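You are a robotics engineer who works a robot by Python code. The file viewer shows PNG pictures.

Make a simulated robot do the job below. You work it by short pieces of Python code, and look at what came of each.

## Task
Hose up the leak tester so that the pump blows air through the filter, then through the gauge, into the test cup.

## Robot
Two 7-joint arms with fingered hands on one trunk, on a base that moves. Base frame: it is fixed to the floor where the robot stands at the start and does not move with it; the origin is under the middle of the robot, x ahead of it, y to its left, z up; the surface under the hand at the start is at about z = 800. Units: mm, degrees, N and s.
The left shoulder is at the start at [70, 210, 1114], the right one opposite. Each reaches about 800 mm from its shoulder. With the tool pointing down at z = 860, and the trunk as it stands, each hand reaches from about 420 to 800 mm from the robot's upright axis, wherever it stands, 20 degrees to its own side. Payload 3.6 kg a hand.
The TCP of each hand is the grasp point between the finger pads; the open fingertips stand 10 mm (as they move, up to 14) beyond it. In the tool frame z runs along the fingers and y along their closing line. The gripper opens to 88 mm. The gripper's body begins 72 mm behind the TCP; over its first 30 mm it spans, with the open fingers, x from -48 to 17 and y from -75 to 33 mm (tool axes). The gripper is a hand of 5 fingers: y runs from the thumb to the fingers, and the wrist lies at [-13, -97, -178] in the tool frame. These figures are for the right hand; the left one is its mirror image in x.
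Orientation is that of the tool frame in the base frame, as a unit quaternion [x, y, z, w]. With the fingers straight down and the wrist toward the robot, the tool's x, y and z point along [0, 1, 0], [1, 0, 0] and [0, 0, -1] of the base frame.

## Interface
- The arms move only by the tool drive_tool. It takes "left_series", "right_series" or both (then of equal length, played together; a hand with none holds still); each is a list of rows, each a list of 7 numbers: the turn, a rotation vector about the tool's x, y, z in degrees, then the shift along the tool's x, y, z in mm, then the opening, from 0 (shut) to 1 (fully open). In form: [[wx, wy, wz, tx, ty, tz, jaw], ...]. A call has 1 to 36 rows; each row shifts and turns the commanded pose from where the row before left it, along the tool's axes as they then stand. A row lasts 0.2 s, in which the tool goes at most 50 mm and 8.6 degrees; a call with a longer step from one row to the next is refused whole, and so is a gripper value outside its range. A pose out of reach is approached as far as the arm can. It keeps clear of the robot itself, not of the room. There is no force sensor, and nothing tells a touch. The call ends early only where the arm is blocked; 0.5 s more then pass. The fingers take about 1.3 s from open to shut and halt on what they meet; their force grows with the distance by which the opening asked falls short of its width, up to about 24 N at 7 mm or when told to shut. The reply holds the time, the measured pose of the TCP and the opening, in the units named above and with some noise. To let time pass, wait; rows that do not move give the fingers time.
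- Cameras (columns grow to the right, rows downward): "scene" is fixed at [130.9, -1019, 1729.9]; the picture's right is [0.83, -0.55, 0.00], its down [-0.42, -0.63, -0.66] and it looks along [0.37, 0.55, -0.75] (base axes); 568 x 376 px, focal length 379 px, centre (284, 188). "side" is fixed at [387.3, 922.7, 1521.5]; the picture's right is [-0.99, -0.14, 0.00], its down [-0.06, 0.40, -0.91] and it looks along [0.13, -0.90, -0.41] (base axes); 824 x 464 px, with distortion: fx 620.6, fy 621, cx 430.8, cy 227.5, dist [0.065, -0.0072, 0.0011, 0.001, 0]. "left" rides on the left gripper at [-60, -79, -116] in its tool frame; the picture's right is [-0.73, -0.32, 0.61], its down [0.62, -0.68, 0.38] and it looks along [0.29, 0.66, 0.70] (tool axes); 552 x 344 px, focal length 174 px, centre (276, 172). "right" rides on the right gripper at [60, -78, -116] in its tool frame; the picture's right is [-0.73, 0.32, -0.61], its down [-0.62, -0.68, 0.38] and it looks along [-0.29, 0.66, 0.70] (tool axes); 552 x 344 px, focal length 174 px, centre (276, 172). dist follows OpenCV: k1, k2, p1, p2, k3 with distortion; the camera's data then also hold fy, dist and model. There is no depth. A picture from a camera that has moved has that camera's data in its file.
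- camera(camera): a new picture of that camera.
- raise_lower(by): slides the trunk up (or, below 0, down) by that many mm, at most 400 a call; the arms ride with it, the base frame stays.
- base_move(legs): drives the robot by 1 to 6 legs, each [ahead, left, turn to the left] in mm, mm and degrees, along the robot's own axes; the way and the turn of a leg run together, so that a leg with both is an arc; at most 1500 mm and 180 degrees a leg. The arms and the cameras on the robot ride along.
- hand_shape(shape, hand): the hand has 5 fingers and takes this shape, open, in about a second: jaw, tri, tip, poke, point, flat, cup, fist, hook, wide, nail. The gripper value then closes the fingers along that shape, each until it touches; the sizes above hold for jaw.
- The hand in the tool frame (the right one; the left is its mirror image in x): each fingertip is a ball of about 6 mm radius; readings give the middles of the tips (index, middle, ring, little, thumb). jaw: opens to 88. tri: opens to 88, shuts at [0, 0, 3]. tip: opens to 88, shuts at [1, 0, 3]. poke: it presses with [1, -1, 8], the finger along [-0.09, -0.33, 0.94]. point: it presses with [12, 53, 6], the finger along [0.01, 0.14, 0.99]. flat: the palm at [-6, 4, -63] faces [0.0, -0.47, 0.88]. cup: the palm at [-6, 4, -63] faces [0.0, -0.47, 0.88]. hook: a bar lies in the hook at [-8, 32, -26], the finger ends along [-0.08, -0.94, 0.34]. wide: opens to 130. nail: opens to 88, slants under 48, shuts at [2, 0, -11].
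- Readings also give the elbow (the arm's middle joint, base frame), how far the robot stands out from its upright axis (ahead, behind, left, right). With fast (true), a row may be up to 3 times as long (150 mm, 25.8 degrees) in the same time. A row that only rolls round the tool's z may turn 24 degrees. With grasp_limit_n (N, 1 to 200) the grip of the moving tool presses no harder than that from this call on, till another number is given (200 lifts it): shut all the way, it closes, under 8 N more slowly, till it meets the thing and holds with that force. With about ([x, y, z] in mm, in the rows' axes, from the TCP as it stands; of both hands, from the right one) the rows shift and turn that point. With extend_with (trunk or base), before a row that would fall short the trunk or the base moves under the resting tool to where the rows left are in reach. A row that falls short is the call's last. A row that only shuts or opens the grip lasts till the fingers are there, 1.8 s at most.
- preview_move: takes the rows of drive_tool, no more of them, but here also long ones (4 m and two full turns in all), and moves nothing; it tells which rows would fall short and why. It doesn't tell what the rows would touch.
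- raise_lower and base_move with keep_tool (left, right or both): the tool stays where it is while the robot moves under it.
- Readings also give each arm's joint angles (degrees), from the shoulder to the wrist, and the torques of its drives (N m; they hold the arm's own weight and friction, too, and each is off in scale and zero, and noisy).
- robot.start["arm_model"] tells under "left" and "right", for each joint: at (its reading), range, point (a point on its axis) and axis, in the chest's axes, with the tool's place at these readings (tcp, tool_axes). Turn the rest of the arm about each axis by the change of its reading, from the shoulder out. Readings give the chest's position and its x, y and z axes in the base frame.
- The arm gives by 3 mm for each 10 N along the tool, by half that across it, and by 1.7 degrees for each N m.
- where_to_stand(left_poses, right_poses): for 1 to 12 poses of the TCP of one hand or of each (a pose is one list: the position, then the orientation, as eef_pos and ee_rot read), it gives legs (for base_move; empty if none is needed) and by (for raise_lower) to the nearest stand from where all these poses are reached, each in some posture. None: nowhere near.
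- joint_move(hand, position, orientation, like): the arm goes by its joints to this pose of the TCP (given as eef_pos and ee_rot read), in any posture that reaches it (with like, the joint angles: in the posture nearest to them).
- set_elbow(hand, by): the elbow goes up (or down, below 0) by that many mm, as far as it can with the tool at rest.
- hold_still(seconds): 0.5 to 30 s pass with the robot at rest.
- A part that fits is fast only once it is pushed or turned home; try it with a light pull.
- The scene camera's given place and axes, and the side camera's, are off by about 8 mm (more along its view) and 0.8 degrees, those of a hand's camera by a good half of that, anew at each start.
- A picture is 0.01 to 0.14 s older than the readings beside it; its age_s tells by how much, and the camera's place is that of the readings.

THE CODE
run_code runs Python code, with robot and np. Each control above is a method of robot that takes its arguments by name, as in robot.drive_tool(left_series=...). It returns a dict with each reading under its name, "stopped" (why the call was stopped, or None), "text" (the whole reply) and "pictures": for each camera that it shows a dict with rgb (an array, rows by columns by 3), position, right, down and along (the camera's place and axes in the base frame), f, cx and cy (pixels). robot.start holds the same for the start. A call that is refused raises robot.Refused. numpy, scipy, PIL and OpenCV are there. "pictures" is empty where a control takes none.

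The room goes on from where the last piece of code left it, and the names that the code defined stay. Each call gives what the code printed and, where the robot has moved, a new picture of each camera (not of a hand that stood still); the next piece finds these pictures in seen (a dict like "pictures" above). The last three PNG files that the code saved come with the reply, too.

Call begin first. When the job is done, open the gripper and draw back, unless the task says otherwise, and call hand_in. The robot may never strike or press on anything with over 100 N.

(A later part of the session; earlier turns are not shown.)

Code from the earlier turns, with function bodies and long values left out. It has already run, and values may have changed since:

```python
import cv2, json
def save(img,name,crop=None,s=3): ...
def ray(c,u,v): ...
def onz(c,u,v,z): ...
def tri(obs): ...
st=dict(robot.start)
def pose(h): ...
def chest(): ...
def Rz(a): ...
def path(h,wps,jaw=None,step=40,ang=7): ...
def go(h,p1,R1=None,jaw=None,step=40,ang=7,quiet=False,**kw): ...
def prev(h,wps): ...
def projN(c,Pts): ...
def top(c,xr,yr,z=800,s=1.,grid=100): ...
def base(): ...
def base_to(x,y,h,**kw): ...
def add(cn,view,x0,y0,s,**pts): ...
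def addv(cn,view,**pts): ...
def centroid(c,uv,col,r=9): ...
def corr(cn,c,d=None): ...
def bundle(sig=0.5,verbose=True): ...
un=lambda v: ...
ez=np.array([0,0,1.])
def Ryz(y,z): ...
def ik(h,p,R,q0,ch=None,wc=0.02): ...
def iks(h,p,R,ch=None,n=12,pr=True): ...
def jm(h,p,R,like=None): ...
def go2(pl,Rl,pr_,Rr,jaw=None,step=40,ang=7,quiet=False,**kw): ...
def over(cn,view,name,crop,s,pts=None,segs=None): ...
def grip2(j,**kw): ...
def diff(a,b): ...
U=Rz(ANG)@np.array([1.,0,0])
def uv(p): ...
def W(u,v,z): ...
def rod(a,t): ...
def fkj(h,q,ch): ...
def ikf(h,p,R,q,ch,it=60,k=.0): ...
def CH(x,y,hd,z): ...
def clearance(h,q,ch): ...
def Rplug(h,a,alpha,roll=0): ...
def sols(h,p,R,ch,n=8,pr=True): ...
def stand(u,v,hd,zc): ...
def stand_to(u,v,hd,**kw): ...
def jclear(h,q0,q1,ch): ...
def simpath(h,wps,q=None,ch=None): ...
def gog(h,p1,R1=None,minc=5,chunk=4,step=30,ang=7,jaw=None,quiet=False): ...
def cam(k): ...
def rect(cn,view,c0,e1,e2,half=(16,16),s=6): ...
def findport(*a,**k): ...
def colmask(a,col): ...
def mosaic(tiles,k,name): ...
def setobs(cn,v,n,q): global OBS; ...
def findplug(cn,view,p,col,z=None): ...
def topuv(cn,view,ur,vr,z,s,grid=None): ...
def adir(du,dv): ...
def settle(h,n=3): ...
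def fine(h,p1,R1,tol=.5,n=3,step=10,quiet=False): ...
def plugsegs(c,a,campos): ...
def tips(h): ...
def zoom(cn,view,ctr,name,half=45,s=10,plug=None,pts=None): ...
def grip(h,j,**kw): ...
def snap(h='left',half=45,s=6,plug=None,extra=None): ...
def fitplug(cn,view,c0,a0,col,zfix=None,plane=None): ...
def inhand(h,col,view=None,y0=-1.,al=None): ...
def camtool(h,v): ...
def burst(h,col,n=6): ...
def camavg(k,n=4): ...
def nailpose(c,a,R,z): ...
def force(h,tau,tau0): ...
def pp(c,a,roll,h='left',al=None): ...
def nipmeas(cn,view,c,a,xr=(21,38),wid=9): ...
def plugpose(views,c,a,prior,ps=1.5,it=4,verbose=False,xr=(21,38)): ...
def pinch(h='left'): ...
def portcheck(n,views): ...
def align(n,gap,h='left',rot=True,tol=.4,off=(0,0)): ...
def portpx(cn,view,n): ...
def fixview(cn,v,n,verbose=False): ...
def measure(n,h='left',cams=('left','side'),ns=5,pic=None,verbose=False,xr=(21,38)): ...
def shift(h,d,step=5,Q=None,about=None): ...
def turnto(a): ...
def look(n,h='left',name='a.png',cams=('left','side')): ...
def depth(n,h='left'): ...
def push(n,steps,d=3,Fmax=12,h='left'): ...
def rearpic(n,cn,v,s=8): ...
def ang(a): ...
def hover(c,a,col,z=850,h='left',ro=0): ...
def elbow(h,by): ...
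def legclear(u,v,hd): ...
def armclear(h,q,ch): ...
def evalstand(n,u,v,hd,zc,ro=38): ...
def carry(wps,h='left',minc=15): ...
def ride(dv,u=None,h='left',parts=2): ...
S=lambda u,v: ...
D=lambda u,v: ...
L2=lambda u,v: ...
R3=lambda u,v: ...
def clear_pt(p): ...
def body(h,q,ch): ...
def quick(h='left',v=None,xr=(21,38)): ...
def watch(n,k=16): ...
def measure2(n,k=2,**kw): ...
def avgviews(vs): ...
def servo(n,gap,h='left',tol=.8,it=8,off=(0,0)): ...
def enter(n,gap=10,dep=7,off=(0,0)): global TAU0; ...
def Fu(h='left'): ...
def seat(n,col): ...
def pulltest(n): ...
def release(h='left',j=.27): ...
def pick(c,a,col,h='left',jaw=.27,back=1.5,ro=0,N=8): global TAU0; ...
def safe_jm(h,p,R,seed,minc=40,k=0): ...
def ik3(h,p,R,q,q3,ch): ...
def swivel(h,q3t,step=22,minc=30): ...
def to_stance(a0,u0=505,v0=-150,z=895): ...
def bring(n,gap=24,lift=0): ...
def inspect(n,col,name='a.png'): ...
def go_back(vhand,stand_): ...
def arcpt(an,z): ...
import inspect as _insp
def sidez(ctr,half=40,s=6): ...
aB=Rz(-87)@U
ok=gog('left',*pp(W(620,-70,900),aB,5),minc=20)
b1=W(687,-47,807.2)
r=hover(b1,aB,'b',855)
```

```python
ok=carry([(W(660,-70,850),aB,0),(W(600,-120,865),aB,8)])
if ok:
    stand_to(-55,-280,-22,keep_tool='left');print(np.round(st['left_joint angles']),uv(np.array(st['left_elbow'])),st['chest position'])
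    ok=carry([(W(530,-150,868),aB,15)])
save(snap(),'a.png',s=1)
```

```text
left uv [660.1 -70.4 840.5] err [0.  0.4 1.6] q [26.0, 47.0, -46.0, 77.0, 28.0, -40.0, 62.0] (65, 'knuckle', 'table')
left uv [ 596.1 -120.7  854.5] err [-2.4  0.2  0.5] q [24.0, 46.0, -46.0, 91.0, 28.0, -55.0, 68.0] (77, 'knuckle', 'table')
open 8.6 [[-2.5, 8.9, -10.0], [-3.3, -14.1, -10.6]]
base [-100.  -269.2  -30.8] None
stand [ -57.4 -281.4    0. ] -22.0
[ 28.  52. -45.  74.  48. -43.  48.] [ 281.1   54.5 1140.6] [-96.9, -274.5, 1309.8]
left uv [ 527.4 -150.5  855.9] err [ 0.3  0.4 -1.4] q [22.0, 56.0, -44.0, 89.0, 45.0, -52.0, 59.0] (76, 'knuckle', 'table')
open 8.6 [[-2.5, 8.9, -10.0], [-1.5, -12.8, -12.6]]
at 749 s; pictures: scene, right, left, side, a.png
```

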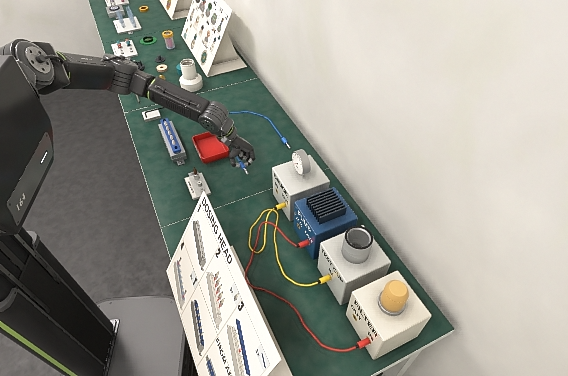

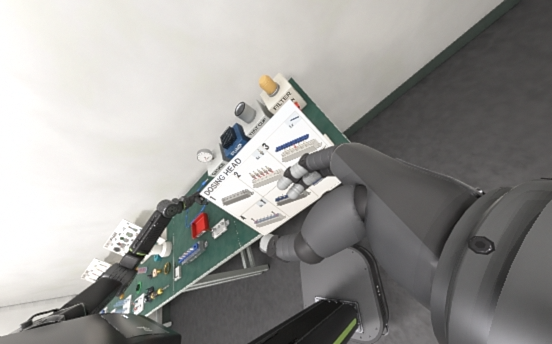

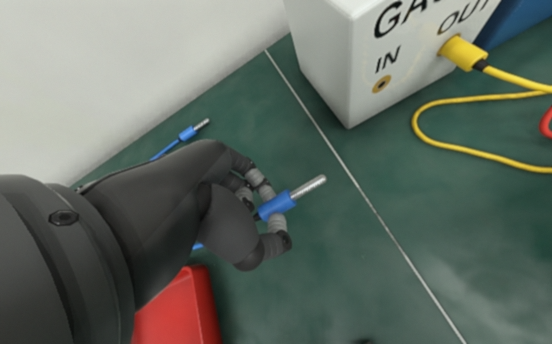

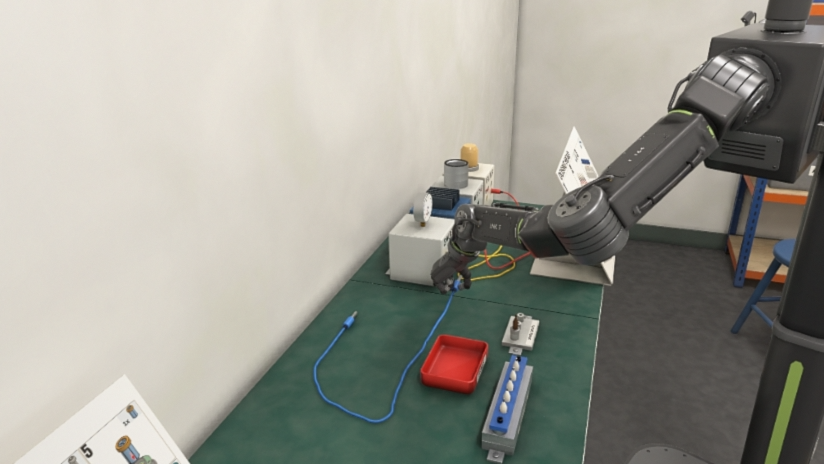

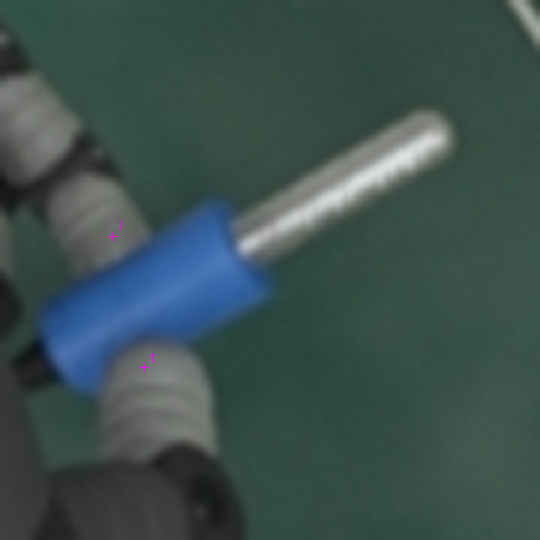

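```python
print(to_stance(aB,515,-180))
save(snap(),'a.png',s=1)
```

```text
left uv [ 511.5 -161.4  854.8] err [-0.7 -0.5  0.5] q [21.0, 56.0, -45.0, 93.0, 42.0, -53.0, 63.0] (74, 'knuckle', 'table')
open 8.6 [[-2.5, 8.9, -10.0], [-1.5, -12.8, -12.6]]
elbow [ 313.2   73.7 1215.3] [58.0, 63.0, -98.0, 92.0, 46.0, -38.0, 84.0] (75, 'knuckle', 'table')
left uv [ 507.7 -181.3  885.3] err [-0.5 -0.2 -1. ] q [66.0, 55.0, -98.0, 78.0, 89.0, -54.0, 54.0] (91, 'palm', 'box')
open 8.6 [[-2.5, 8.9, -10.0], [-1.5, -12.8, -12.6]]
base [-170.  -447.9  -48.6] None
stand [ -99.1 -468.7    0. ] -39.8
[ 41.  86. -90.  61. 128. -47.   7.] [ 310.9 -142.7 1270.3] [-168.1, -447.9, 1306.8]
left uv [ 516.7 -191.2  886.7] err [ 1.4 -1.2  0.4] q [39.0, 91.0, -90.0, 71.0, 124.0, -36.0, 48.0] (93, 'knuckle', 'table')
left uv [ 518.2 -196.4  885.7] err [-2.   0.4 -0.6] q [34.0, 95.0, -87.0, 84.0, 99.0, -29.0, 119.0] (92, 'knuckle', 'table')
open 9.2 [[-2.4, 9.4, -11.2], [-1.4, -12.5, -10.9]]
True
at 767 s; pictures: scene, right, left, side, a.png
```

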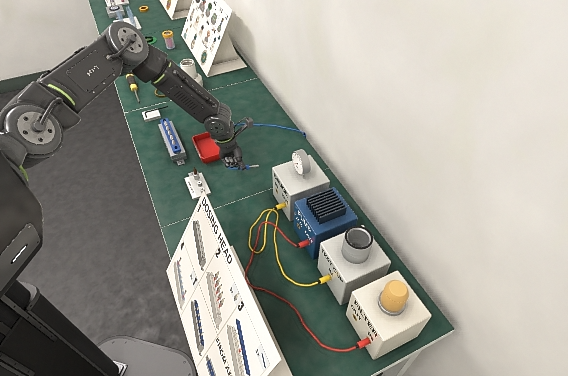

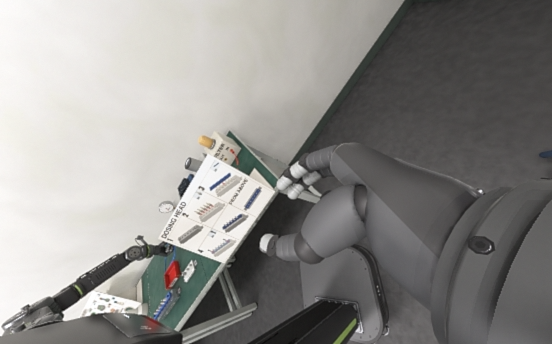

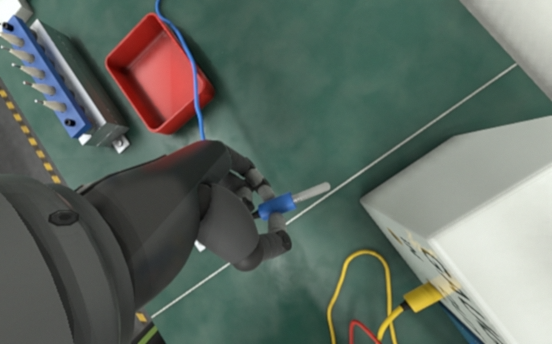

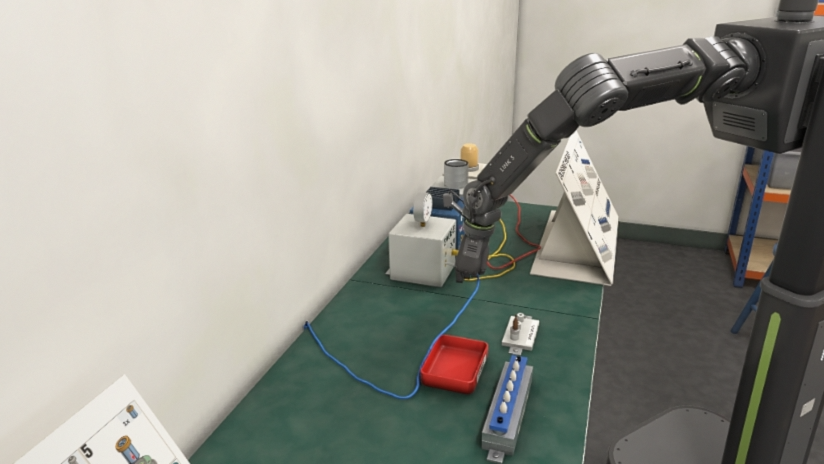

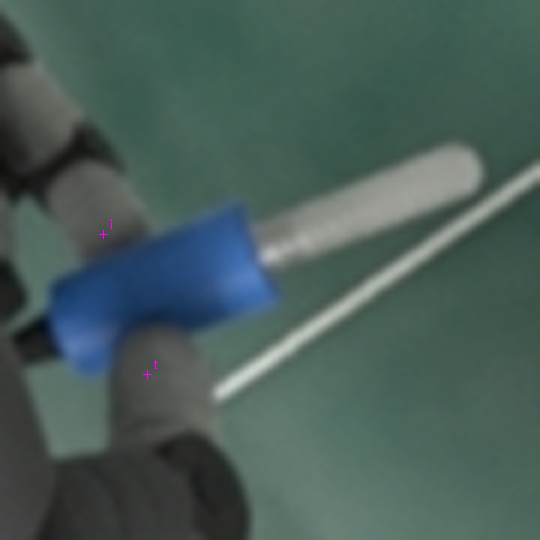

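```python
s=camavg('side');sc=camavg('scene');rv=cam('right')
ctr=W(800,-10,805)
T=[zoom('side',s,ctr,None,30,12)[0],zoom('scene',sc,ctr,None,30,12)[0]]
mosaic(T,2,'a.png')
save(topuv('side',s,(480,860),(-260,260),803,2.4,40),'b.png',s=1)
```

```text
at 773 s; pictures: a.png, b.png
```

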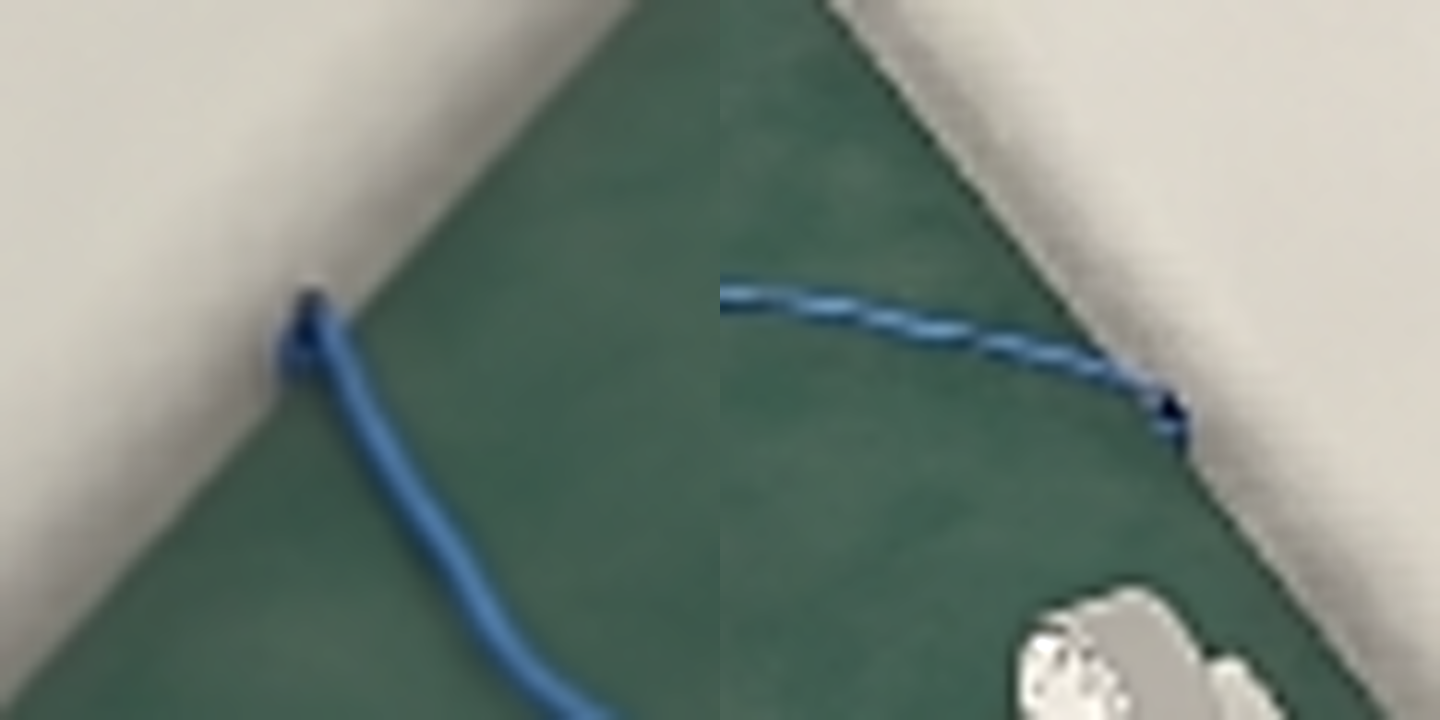

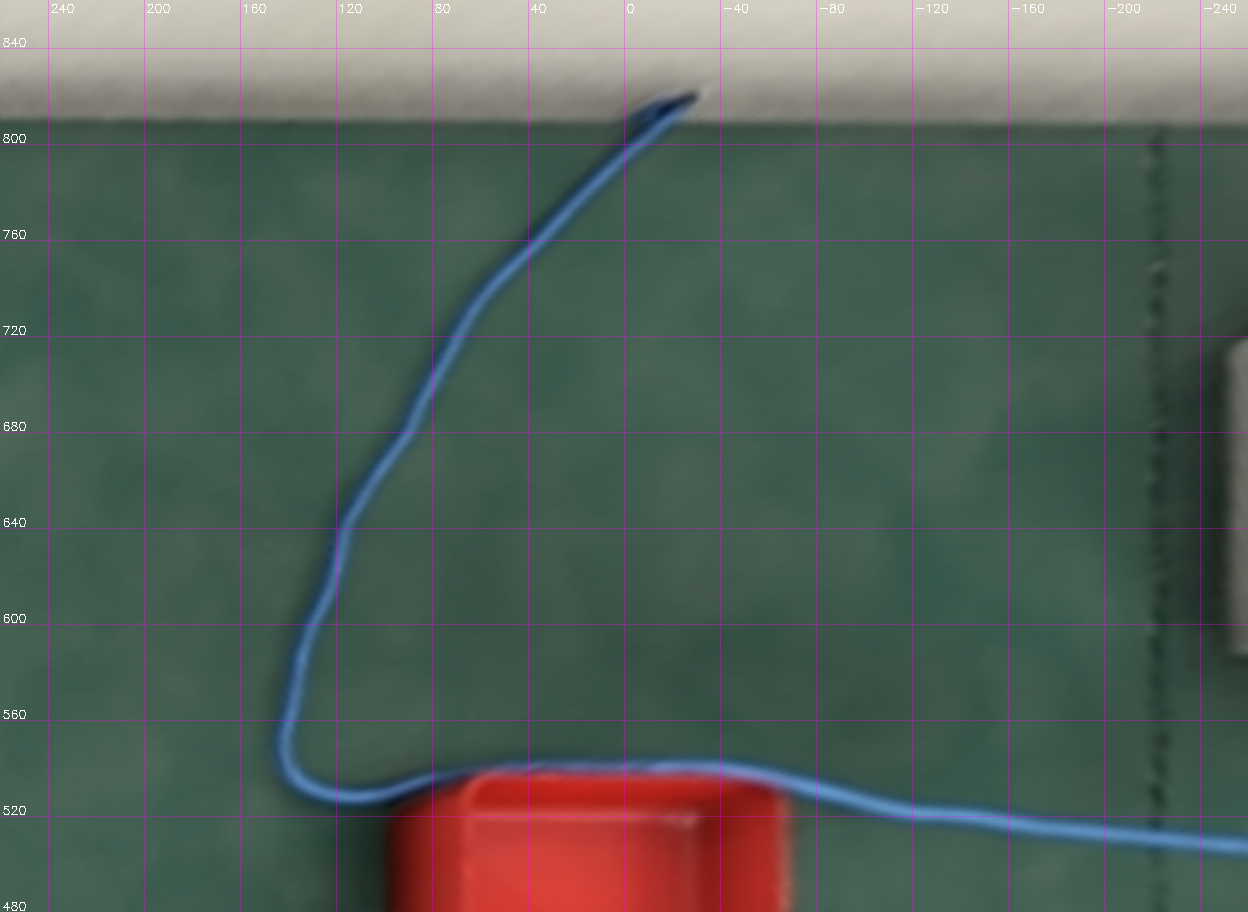

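```python
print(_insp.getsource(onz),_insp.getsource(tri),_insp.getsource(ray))
s=cam('side');sc=cam('scene');rv=cam('right')
a1,o1=zoom('side',s,ctr,None,20,18);a2_,o2=zoom('scene',sc,ctr,None,20,18);print(o1,o2)
mosaic([a1,a2_],2,'a.png')
save(rv['rgb'],'b.png',crop=(220,0,460,220),s=5)
```

```text
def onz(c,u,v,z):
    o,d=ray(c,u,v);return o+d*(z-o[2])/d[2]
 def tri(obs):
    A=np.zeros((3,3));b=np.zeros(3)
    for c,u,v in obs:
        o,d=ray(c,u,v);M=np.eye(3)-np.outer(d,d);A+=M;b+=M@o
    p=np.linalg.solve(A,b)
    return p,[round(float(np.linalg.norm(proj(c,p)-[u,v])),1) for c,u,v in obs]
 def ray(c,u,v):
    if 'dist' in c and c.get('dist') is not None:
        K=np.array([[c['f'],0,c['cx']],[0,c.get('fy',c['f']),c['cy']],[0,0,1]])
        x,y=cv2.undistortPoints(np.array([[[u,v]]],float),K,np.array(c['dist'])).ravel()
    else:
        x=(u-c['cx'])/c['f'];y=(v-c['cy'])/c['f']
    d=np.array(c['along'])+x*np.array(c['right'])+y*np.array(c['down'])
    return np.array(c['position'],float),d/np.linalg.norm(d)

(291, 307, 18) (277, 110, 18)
at 777 s; pictures: a.png, b.png
```

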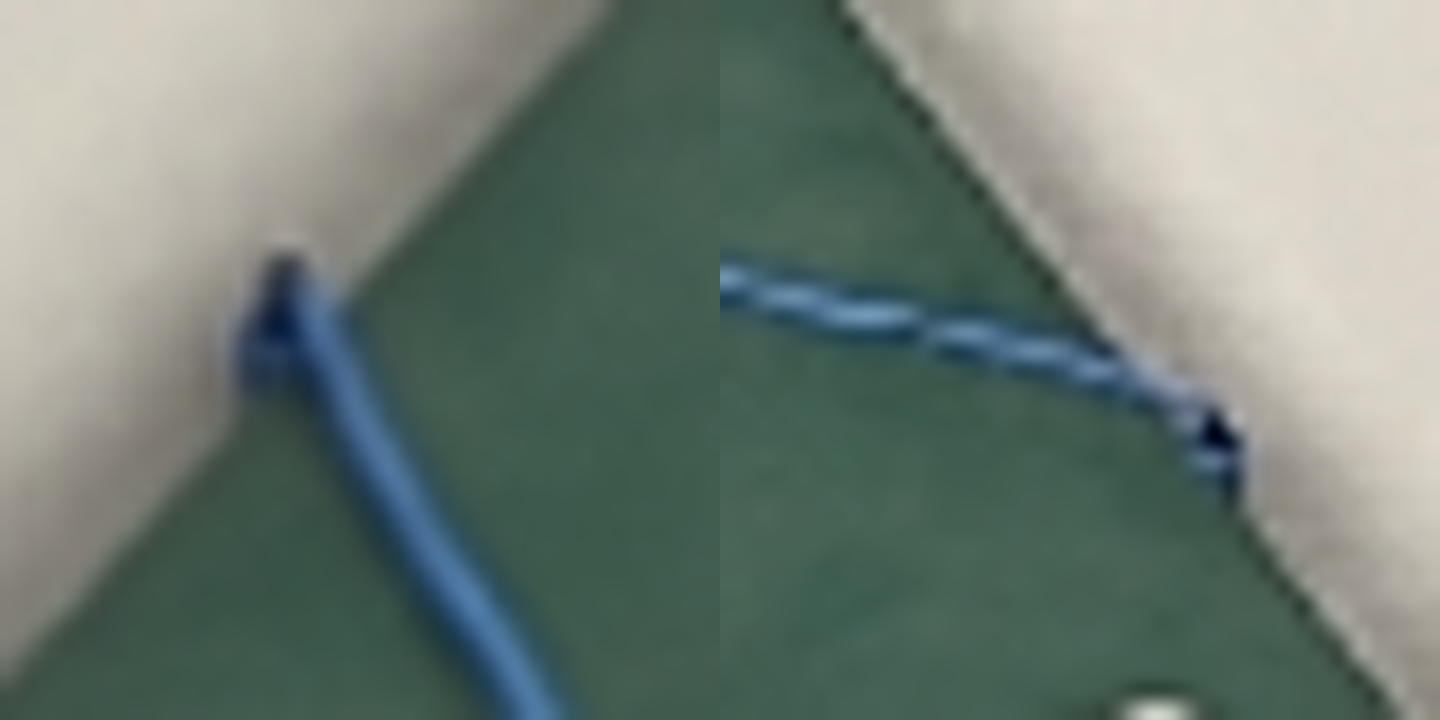

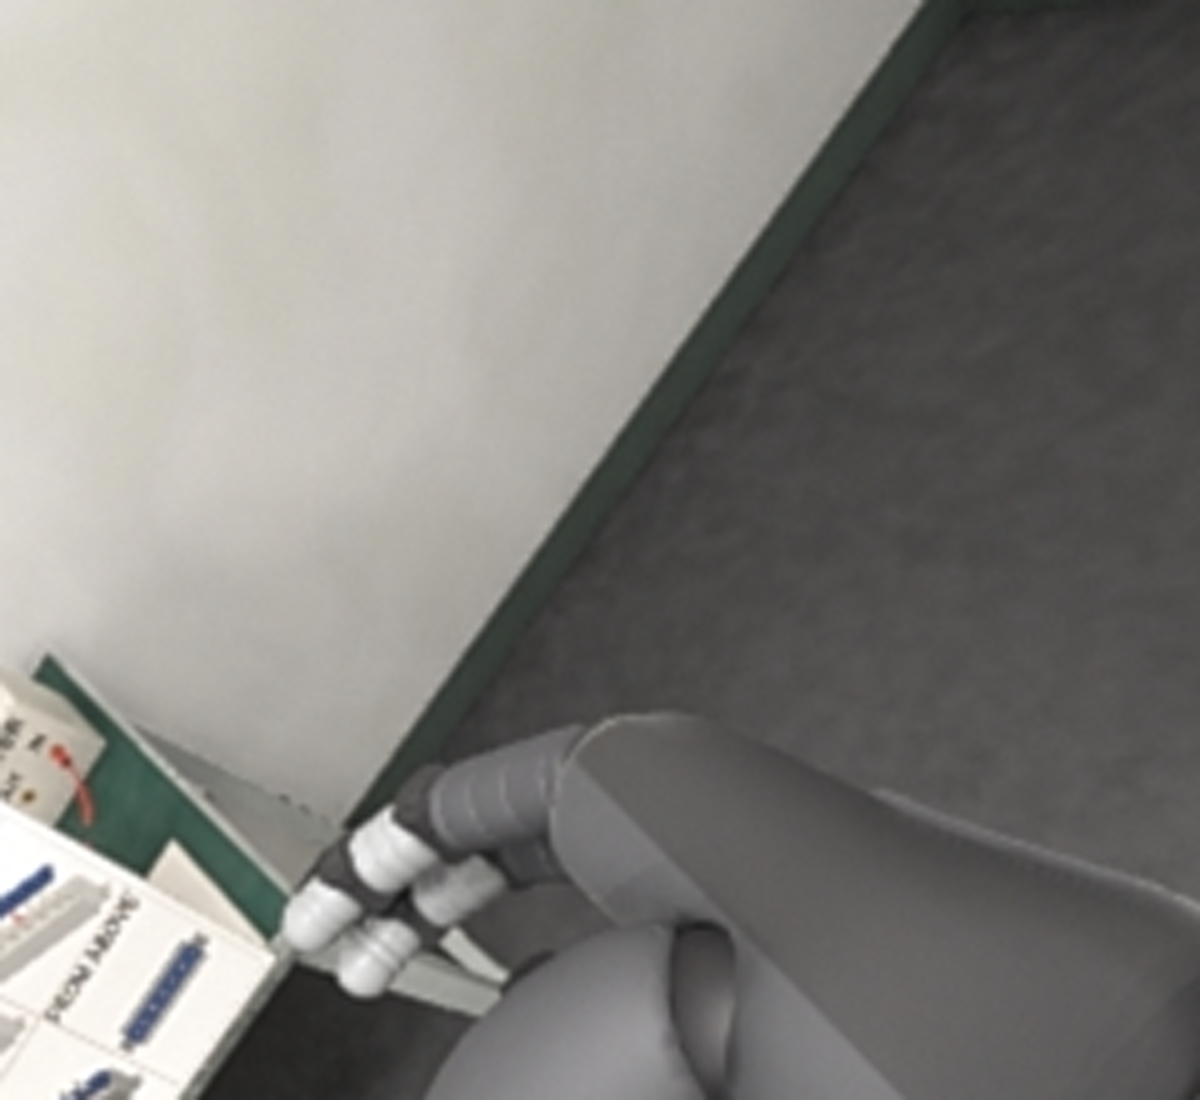

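```python
cs,cc_,cr=corr('side',s),corr('scene',sc),corr('right',rv)
p,e=tri([(cs,291+292/18,307+275/18),(cc_,277+(1205-720)/18,110+415/18)]);print('joint',uv(p),e)
p,e=tri([(cs,291+270/18,307+340/18),(cc_,277+(1220-720)/18,110+455/18)]);print('shoulder',uv(p),e)
for x,y in [(962,15),(760,305),(570,565),(450,735)]:
    print('floor line',uv(onz(cr,220+x/5,y/5,0)))
print('corner',uv(onz(cr,220+48/5,655/5,800)))
for x,y in [(600,10),(350,300),(10,680)]: print('edge side',uv(onz(cs,291+x/18,307+y/18,800)))
for x,y in [(845,10),(1100,335),(1400,710)]: print('edge scene',uv(onz(cc_,277+(x-720)/18,110+y/18,800)))
print(st['chest position'],st['left_opening'])
```

```text
joint [818.4 -29.8 800.1] [0.6, 0.3]
shoulder [822.2 -31.  789.2] [0.9, 0.5]
floor line [  821.9 -2474.      0. ]
floor line [  812.6 -1965.8     0. ]
floor line [  819.8 -1448.2     0. ]
floor line [  816.7 -1075.1     0. ]
corner [ 801.3 -845.8  800. ]
edge side [811.9 -95.2 800. ]
edge side [811.1 -28.  800. ]
edge side [811.5  51.9 800. ]
edge scene [808.8 126.6 800. ]
edge scene [809.    2.1 800. ]
edge scene [ 810.2 -127.6  800. ]
[-168.3, -448.0, 1306.8] 9.2
at 777 s; pictures: none, as the robot has not moved
```

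```python
J2=W(818,-30,801)
def aup(th,hd=-5): return np.cos(np.radians(th))*(Rz(hd)@U)+np.sin(np.radians(th))*ez
WP=[((505,-160,1000),12),((480,-120,1150),35),((470,-80,1300),55),((485,-50,1420),65),((540,-35,1510),75),((560,-35,1590),80)]
for S_ in [None,(-170,-469,-40),(-180,-380,-35),(-200,-330,-25)]:
  for ro in (38,20):
    ch=chest() if S_ is None else stand(*S_,1307)
    p,R=pose('left');q,e,m=ikf('left',p,R,np.array(st['left_joint angles'],float),ch)
    print(S_,ro,q.round(),round(e,1))
    for c_,th in WP:
        o=simpath('left',[pp(W(*c_),aup(th),ro)],q,ch);q=o['q']
        print('    ',c_,round(np.linalg.norm(W(*c_)-21*aup(th)-J2)),o)
```

```text
None 38 [ 34.  95. -87.  84.  98. -29. 120.] 0.0
     (505, -160, 1000) 407 {'q': [34.0, 115.0, -87.0, 103.0, 90.0, -19.0, 127.0], 'clear': (116, 'knuckle', 'table'), 'margin': 32, 'err': np.float64(0.0)}
     (480, -120, 1150) 497 {'q': [39.0, 140.0, -91.0, 117.0, 80.0, 1.0, 134.0], 'clear': (197, 'knuckle', 'box'), 'margin': 7, 'err': np.float64(0.1)}
     (470, -80, 1300) 603 {'q': [-27.0, 147.0, -102.0, 114.0, 108.0, 81.0, 148.0], 'clear': (296, 'knuckle', 'tops'), 'margin': 0, 'err': np.float64(22.3)}
     (485, -50, 1420) 691 {'q': [-19.0, 147.0, -109.0, 100.0, 106.0, 81.0, 162.0], 'clear': (320, 'upper', 'card'), 'margin': 0, 'err': np.float64(66.9)}
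     (540, -35, 1510) 745 {'q': [-21.0, 147.0, -108.0, 83.0, 117.0, 81.0, 172.0], 'clear': (273, 'knuckle', 'wall'), 'margin': 0, 'err': np.float64(39.1)}
     (560, -35, 1590) 812 {'q': [20.0, 147.0, -74.0, 72.0, 74.0, 39.0, 172.0], 'clear': (224, 'knuckle', 'wall'), 'margin': 0, 'err': np.float64(58.5)}
None 20 [ 34.  95. -87.  84.  98. -29. 120.] 0.0
     (505, -160, 1000) 407 {'q': [34.0, 113.0, -82.0, 110.0, 53.0, -41.0, 162.0], 'clear': (119, 'knuckle', 'table'), 'margin': 10, 'err': np.float64(0.1)}
     (480, -120, 1150) 497 {'q': [53.0, 139.0, -89.0, 127.0, 36.0, -34.0, 170.0], 'clear': (200, 'wrist', 'card'), 'margin': 2, 'err': np.float64(0.0)}
     (470, -80, 1300) 603 {'q': [113.0, 147.0, -78.0, 126.0, 56.0, -61.0, 116.0], 'clear': (284, 'flange', 'card'), 'margin': 0, 'err': np.float64(0.3)}
     (485, -50, 1420) 691 {'q': [86.0, 146.0, -62.0, 113.0, 70.0, -43.0, 122.0], 'clear': (328, 'upper', 'card'), 'margin': 0, 'err': np.float64(0.1)}
     (540, -35, 1510) 745 {'q': [62.0, 144.0, -55.0, 97.0, 75.0, -24.0, 132.0], 'clear': (282, 'knuckle', 'wall'), 'margin': 1, 'err': np.float64(0.0)}
     (560, -35, 1590) 812 {'q': [51.0, 141.0, -45.0, 83.0, 88.0, -22.0, 124.0], 'clear': (259, 'knuckle', 'wall'), 'margin': 4, 'err': np.float64(0.0)}
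(-170, -469, -40) 38 [ 39.  84. -83.  62. 108. -40. 104.] 0.0
     (505, -160, 1000) 407 {'q': [40.0, 105.0, -82.0, 85.0, 102.0, -30.0, 112.0], 'clear': (116, 'knuckle', 'table'), 'margin': 42, 'err': np.float64(0.0)}
     (480, -120, 1150) 497 {'q': [48.0, 129.0, -85.0, 104.0, 101.0, -13.0, 111.0], 'clear': (196, 'knuckle', 'box'), 'margin': 18, 'err': np.float64(0.0)}
     (470, -80, 1300) 603 {'q': [70.0, 141.0, -79.0, 103.0, 110.0, -20.0, 91.0], 'clear': (293, 'knuckle', 'tops'), 'margin': 6, 'err': np.float64(0.0)}
     (485, -50, 1420) 691 {'q': [74.0, 136.0, -64.0, 90.0, 116.0, -31.0, 83.0], 'clear': (333, 'knuckle', 'wall'), 'margin': 7, 'err': np.float64(0.0)}
     (540, -35, 1510) 745 {'q': [68.0, 122.0, -46.0, 68.0, 116.0, -35.0, 76.0], 'clear': (273, 'knuckle', 'wall'), 'margin': 14, 'err': np.float64(0.0)}
     (560, -35, 1590) 812 {'q': [46.0, 115.0, -17.0, 50.0, 117.0, -41.0, 70.0], 'clear': (249, 'knuckle', 'wall'), 'margin': 28, 'err': np.float64(0.2)}
(-170, -469, -40) 20 [ 39.  84. -83.  62. 108. -40. 104.] 0.0
     (505, -160, 1000) 407 {'q': [42.0, 103.0, -80.0, 94.0, 64.0, -46.0, 145.0], 'clear': (119, 'knuckle', 'table'), 'margin': 27, 'err': np.float64(0.1)}
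     (480, -120, 1150) 497 {'q': [51.0, 128.0, -82.0, 113.0, 45.0, -35.0, 162.0], 'clear': (194, 'wrist', 'card'), 'margin': 10, 'err': np.float64(0.0)}
     (470, -80, 1300) 603 {'q': [58.0, 143.0, -76.0, 114.0, 44.0, -26.0, 161.0], 'clear': (288, 'flange', 'card'), 'margin': 4, 'err': np.float64(0.0)}
     (485, -50, 1420) 691 {'q': [51.0, 146.0, -65.0, 102.0, 64.0, -17.0, 149.0], 'clear': (342, 'knuckle', 'wall'), 'margin': 1, 'err': np.float64(0.0)}
     (540, -35, 1510) 745 {'q': [33.0, 143.0, -58.0, 83.0, 66.0, -4.0, 160.0], 'clear': (282, 'knuckle', 'wall'), 'margin': 1, 'err': np.float64(0.0)}
     (560, -35, 1590) 812 {'q': [13.0, 147.0, -61.0, 68.0, 75.0, 10.0, 172.0], 'clear': (256, 'knuckle', 'wall'), 'margin': 0, 'err': np.float64(7.9)}
(-180, -380, -35) 38 [ 44.  71. -72.  66.  83. -52. 123.] 0.2
     (505, -160, 1000) 407 {'q': [44.0, 92.0, -71.0, 91.0, 76.0, -46.0, 135.0], 'clear': (116, 'knuckle', 'table'), 'margin': 31, 'err': np.float64(0.0)}
     (480, -120, 1150) 497 {'q': [50.0, 117.0, -72.0, 113.0, 61.0, -31.0, 152.0], 'clear': (201, 'knuckle', 'box'), 'margin': 20, 'err': np.float64(0.0)}
     (470, -80, 1300) 603 {'q': [57.0, 132.0, -67.0, 117.0, 61.0, -21.0, 149.0], 'clear': (301, 'knuckle', 'tops'), 'margin': 15, 'err': np.float64(0.0)}
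     (485, -50, 1420) 691 {'q': [46.0, 138.0, -54.0, 105.0, 94.0, -11.0, 125.0], 'clear': (333, 'knuckle', 'wall'), 'margin': 9, 'err': np.float64(0.2)}
     (540, -35, 1510) 745 {'q': [44.0, 125.0, -39.0, 85.0, 101.0, -18.0, 110.0], 'clear': (273, 'knuckle', 'wall'), 'margin': 12, 'err': np.float64(0.0)}
     (560, -35, 1590) 812 {'q': [32.0, 119.0, -16.0, 70.0, 105.0, -26.0, 100.0], 'clear': (249, 'knuckle', 'wall'), 'margin': 24, 'err': np.float64(0.0)}
(-180, -380, -35) 20 [ 44.  71. -72.  66.  83. -52. 123.] 0.2
     (505, -160, 1000) 407 {'q': [50.0, 86.0, -73.0, 95.0, 55.0, -65.0, 150.0], 'clear': (119, 'knuckle', 'table'), 'margin': 16, 'err': np.float64(0.1)}
     (480, -120, 1150) 497 {'q': [54.0, 111.0, -71.0, 119.0, 43.0, -59.0, 164.0], 'clear': (195, 'wrist', 'card'), 'margin': 8, 'err': np.float64(0.0)}
     (470, -80, 1300) 603 {'q': [63.0, 126.0, -64.0, 124.0, 40.0, -51.0, 165.0], 'clear': (290, 'flange', 'card'), 'margin': 7, 'err': np.float64(0.0)}
     (485, -50, 1420) 691 {'q': [61.0, 127.0, -50.0, 114.0, 50.0, -47.0, 155.0], 'clear': (342, 'knuckle', 'wall'), 'margin': 9, 'err': np.float64(0.0)}
     (540, -35, 1510) 745 {'q': [53.0, 116.0, -33.0, 95.0, 49.0, -45.0, 146.0], 'clear': (282, 'knuckle', 'wall'), 'margin': 19, 'err': np.float64(0.0)}
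     (560, -35, 1590) 812 {'q': [33.0, 111.0, -5.0, 80.0, 52.0, -46.0, 136.0], 'clear': (259, 'knuckle', 'wall'), 'margin': 30, 'err': np.float64(0.1)}
(-200, -330, -25) 38 [ 55.  46. -69.  49.  72. -62. 119.] 0.1
     (505, -160, 1000) 407 {'q': [55.0, 66.0, -67.0, 82.0, 65.0, -61.0, 135.0], 'clear': (116, 'knuckle', 'table'), 'margin': 19, 'err': np.float64(0.1)}
     (480, -120, 1150) 497 {'q': [56.0, 89.0, -62.0, 109.0, 54.0, -53.0, 150.0], 'clear': (192, 'knuckle', 'box'), 'margin': 21, 'err': np.float64(0.0)}
     (470, -80, 1300) 603 {'q': [63.0, 102.0, -56.0, 115.0, 52.0, -45.0, 151.0], 'clear': (297, 'knuckle', 'tops'), 'margin': 21, 'err': np.float64(0.0)}
     (485, -50, 1420) 691 {'q': [68.0, 99.0, -44.0, 105.0, 61.0, -48.0, 135.0], 'clear': (333, 'knuckle', 'wall'), 'margin': 24, 'err': np.float64(0.0)}
     (540, -35, 1510) 745 {'q': [77.0, 80.0, -33.0, 85.0, 56.0, -52.0, 116.0], 'clear': (273, 'knuckle', 'wall'), 'margin': 29, 'err': np.float64(0.0)}
     (560, -35, 1590) 812 {'q': [94.0, 65.0, -32.0, 69.0, 50.0, -57.0, 102.0], 'clear': (249, 'knuckle', 'wall'), 'margin': 24, 'err': np.float64(0.0)}
(-200, -330, -25) 20 [ 55.  46. -69.  49.  72. -62. 119.] 0.1
     (505, -160, 1000) 407 {'q': [62.0, 61.0, -75.0, 83.0, 49.0, -76.0, 145.0], 'clear': (119, 'knuckle', 'table'), 'margin': 5, 'err': np.float64(0.1)}
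     (480, -120, 1150) 497 {'q': [66.0, 82.0, -70.0, 112.0, 39.0, -76.0, 158.0], 'clear': (196, 'wrist', 'card'), 'margin': 4, 'err': np.float64(0.0)}
     (470, -80, 1300) 603 {'q': [73.0, 94.0, -63.0, 120.0, 35.0, -72.0, 158.0], 'clear': (288, 'flange', 'card'), 'margin': 5, 'err': np.float64(0.0)}
     (485, -50, 1420) 691 {'q': [81.0, 91.0, -53.0, 111.0, 38.0, -71.0, 145.0], 'clear': (342, 'knuckle', 'wall'), 'margin': 9, 'err': np.float64(0.0)}
     (540, -35, 1510) 745 {'q': [88.0, 77.0, -48.0, 91.0, 31.0, -65.0, 134.0], 'clear': (282, 'knuckle', 'wall'), 'margin': 11, 'err': np.float64(0.0)}
     (560, -35, 1590) 812 {'q': [99.0, 65.0, -46.0, 76.0, 27.0, -63.0, 123.0], 'clear': (259, 'knuckle', 'wall'), 'margin': 16, 'err': np.float64(0.0)}
at 777 s; pictures: none, as the robot has not moved
```

```python
def b2pic(c=J2,half=30,s=8): return zoom('side',cam('side'),c,None,half,s)[0]
T=[]
ok=carry([(W(*WP[0][0]),aup(WP[0][1]),38)]);T.append(b2pic())
if ok:
    stand_to(-200,-360,-28,keep_tool='left');print(np.round(st['left_joint angles']),uv(np.array(st['left_elbow'])),st['chest position'])
    ok=carry([(W(*WP[1][0]),aup(WP[1][1]),38)]);T.append(b2pic());T.append(cv2.resize(snap(),(480,480)))
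mosaic(T,3,'a.png')
```

```text
left uv [ 505.9 -167.7  991.3] err [-1.1 -0.6 -0.3] q [35.0, 116.0, -87.0, 103.0, 90.0, -19.0, 128.0] (178, 'knuckle', 'box')
open 9.2 [[-2.4, 9.4, -11.2], [-1.7, -13.7, -10.7]]
base [-252.  -323.3  -36.8] None
stand [-199.3 -358.2    0. ] -27.9
[ 49.  75. -64.  84.  68. -57. 133.] [ 177.7    7.1 1246.9] [-251.7, -324.5, 1307.1]
left uv [ 482.  -126.  1144.8] err [-3.   1.2  1.5] q [48.0, 101.0, -60.0, 110.0, 59.0, -43.0, 149.0] (289, 'knuckle', 'tops')
open 9.2 [[-2.4, 9.4, -11.2], [-1.7, -13.7, -10.7]]
at 795 s; pictures: scene, right, left, side, a.png
```

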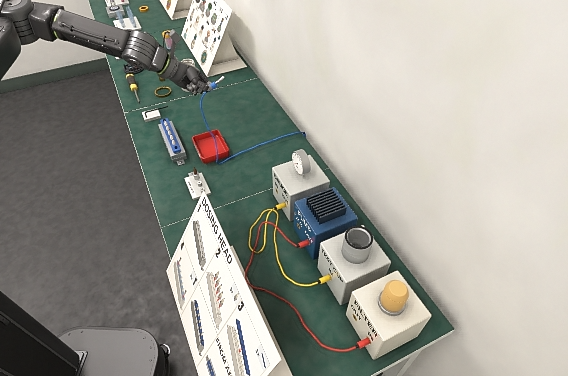

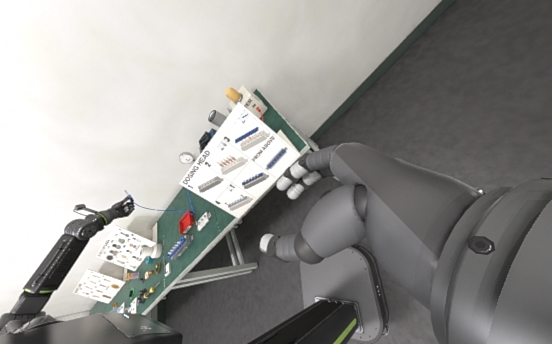

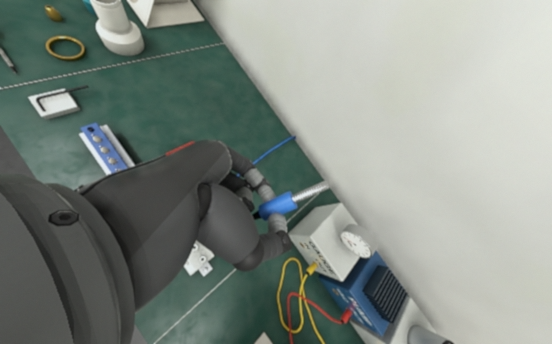

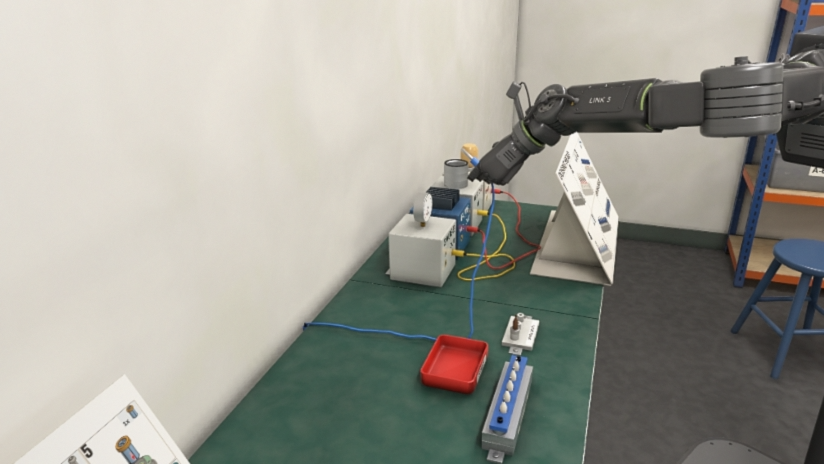

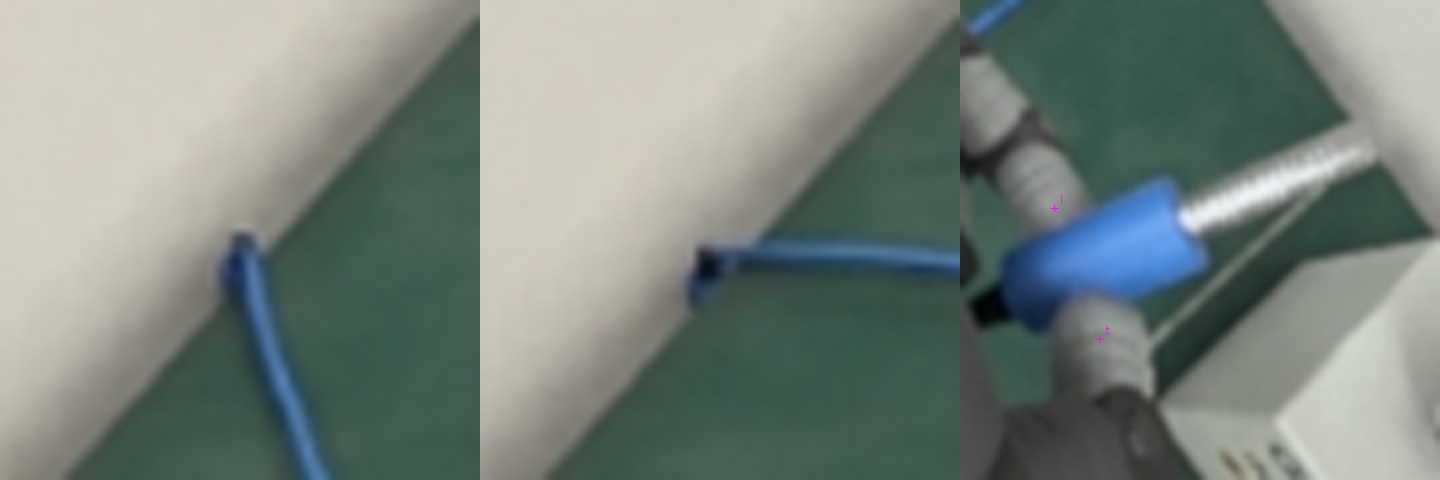

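```python
T=[]
for c_,th in [((470,-95,1230),45),((470,-70,1300),55),((475,-55,1370),62)]:
    ok=carry([(W(*c_),aup(th),38)]);T.append(b2pic())
    if not ok: break
T.append(cv2.resize(snap(),(480,480)))
mosaic(T,4,'a.png')
```

```text
left uv [ 476.7 -102.5 1224.8] err [ 0.6 -0.1  0.4] q [52.0, 110.0, -59.0, 113.0, 59.0, -37.0, 150.0] (341, 'knuckle', 'tops')
open 9.2 [[-2.4, 9.4, -11.2], [-1.7, -13.7, -10.7]]
left uv [ 476.7  -77.8 1295.6] err [-0.3 -0.3 -0.1] q [59.0, 115.0, -59.0, 113.0, 58.0, -32.0, 148.0] (355, 'knuckle', 'wall')
open 9.2 [[-2.4, 9.4, -11.2], [-1.7, -13.7, -10.7]]
left uv [ 483.3  -62.6 1366.7] err [ 0.8 -0.1  0.1] q [59.0, 116.0, -52.0, 109.0, 65.0, -31.0, 141.0] (346, 'knuckle', 'wall')
open 9.2 [[-2.4, 9.4, -11.2], [-1.7, -13.7, -10.7]]
at 803 s; pictures: scene, left, side, a.png
```

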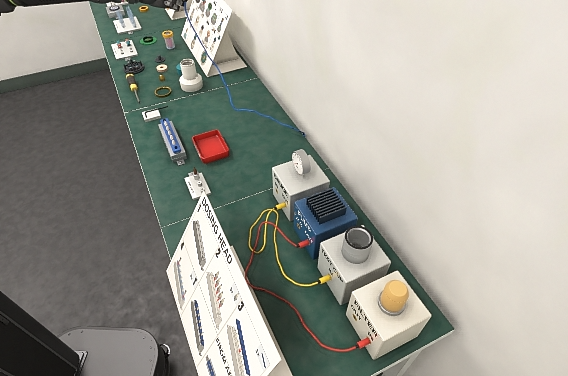

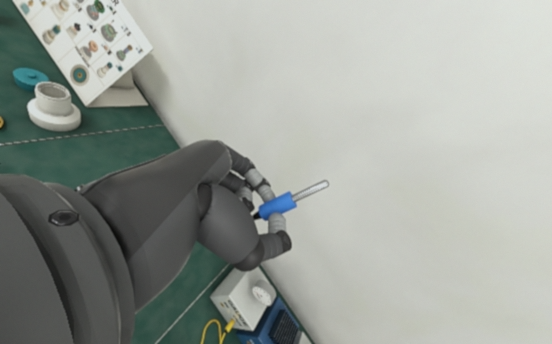

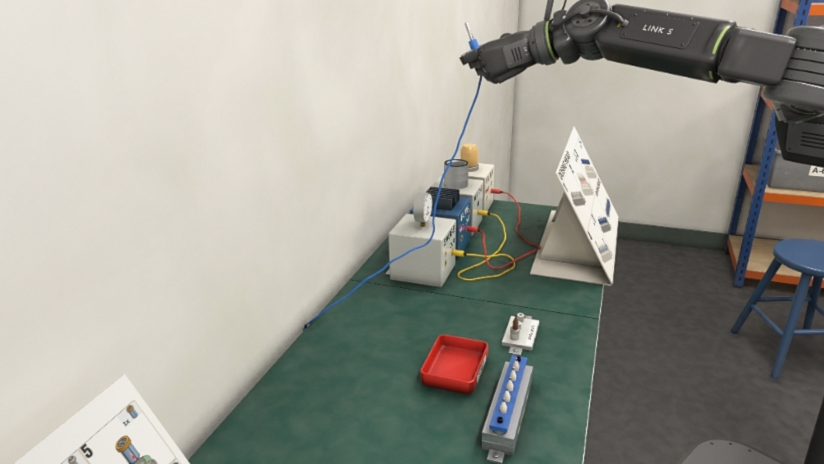

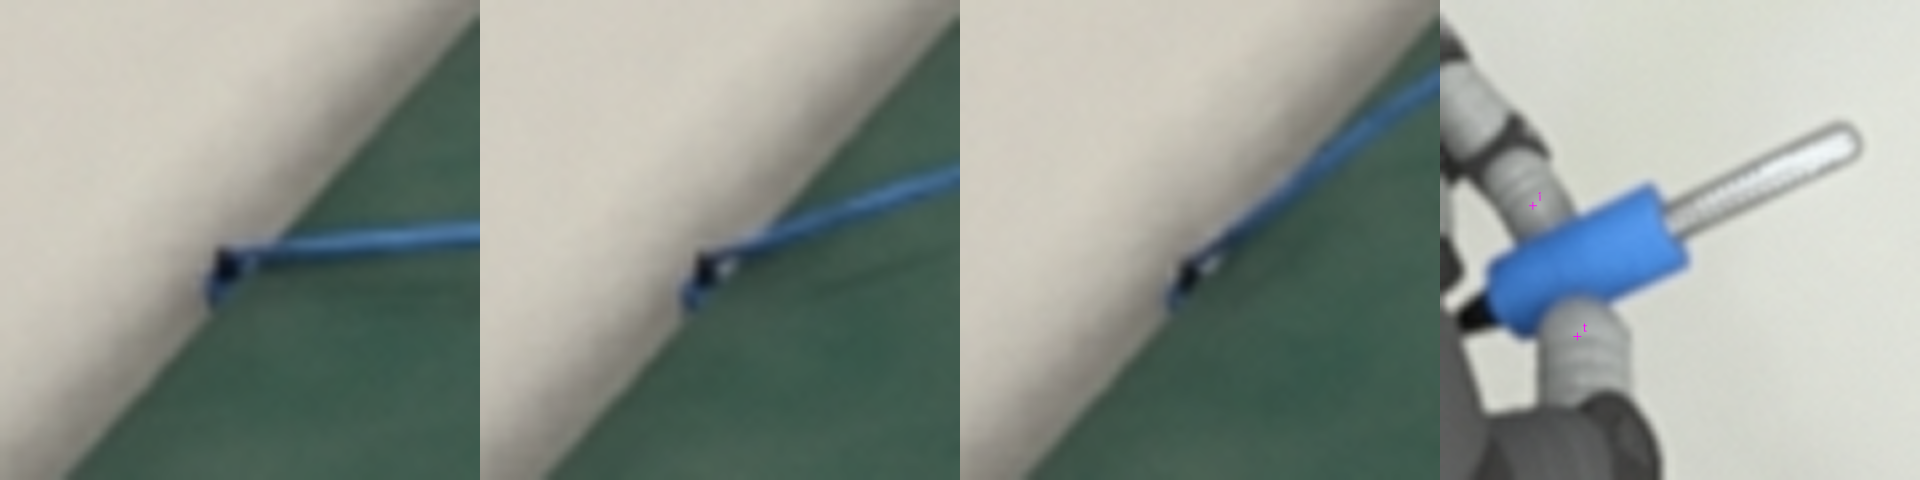

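```python
T=[]
for c_,th in [((495,-48,1415),67),((520,-42,1455),72),((535,-40,1485),75),((545,-38,1510),77)]:
    ok=carry([(W(*c_),aup(th),38)]);T.append(b2pic(J2+[0,0,15]));print('chord',round(np.linalg.norm(W(*c_)-21*aup(th)-J2)))
    if not ok: break
T.append(cv2.resize(snap(),(480,480)))
mosaic(T,3,'a.png')
```

```text
left uv [ 502.6  -55.9 1411.2] err [-0.1 -0.4 -1.1] q [59.0, 112.0, -46.0, 103.0, 65.0, -32.0, 137.0] (324, 'knuckle', 'wall')
open 9.2 [[-2.4, 9.4, -11.2], [-1.7, -13.7, -10.7]]
chord 681
left uv [ 527.3  -49.8 1452.6] err [-0.6 -0.2 -0.5] q [57.0, 104.0, -37.0, 94.0, 68.0, -34.0, 128.0] (297, 'knuckle', 'wall')
open 7.6 [[-4.4, 7.6, -10.2], [-0.3, -12.4, -11.6]]
chord 703
left uv [ 544.   -46.4 1483.8] err [1.  1.2 0.3] q [57.0, 97.0, -29.0, 88.0, 65.0, -38.0, 122.0] (279, 'knuckle', 'wall')
open 8.1 [[-3.6, 8.2, -11.4], [-4.2, -13.2, -11.0]]
chord 724
left uv [ 553.2  -45.7 1508.5] err [ 0.2 -0.2 -0.3] q [61.0, 88.0, -20.0, 83.0, 64.0, -45.0, 112.0] (268, 'knuckle', 'wall')
open 8.3 [[-2.8, 7.7, -11.0], [-2.7, -14.3, -11.0]]
chord 742
at 810 s; pictures: scene, left, side, a.png
```

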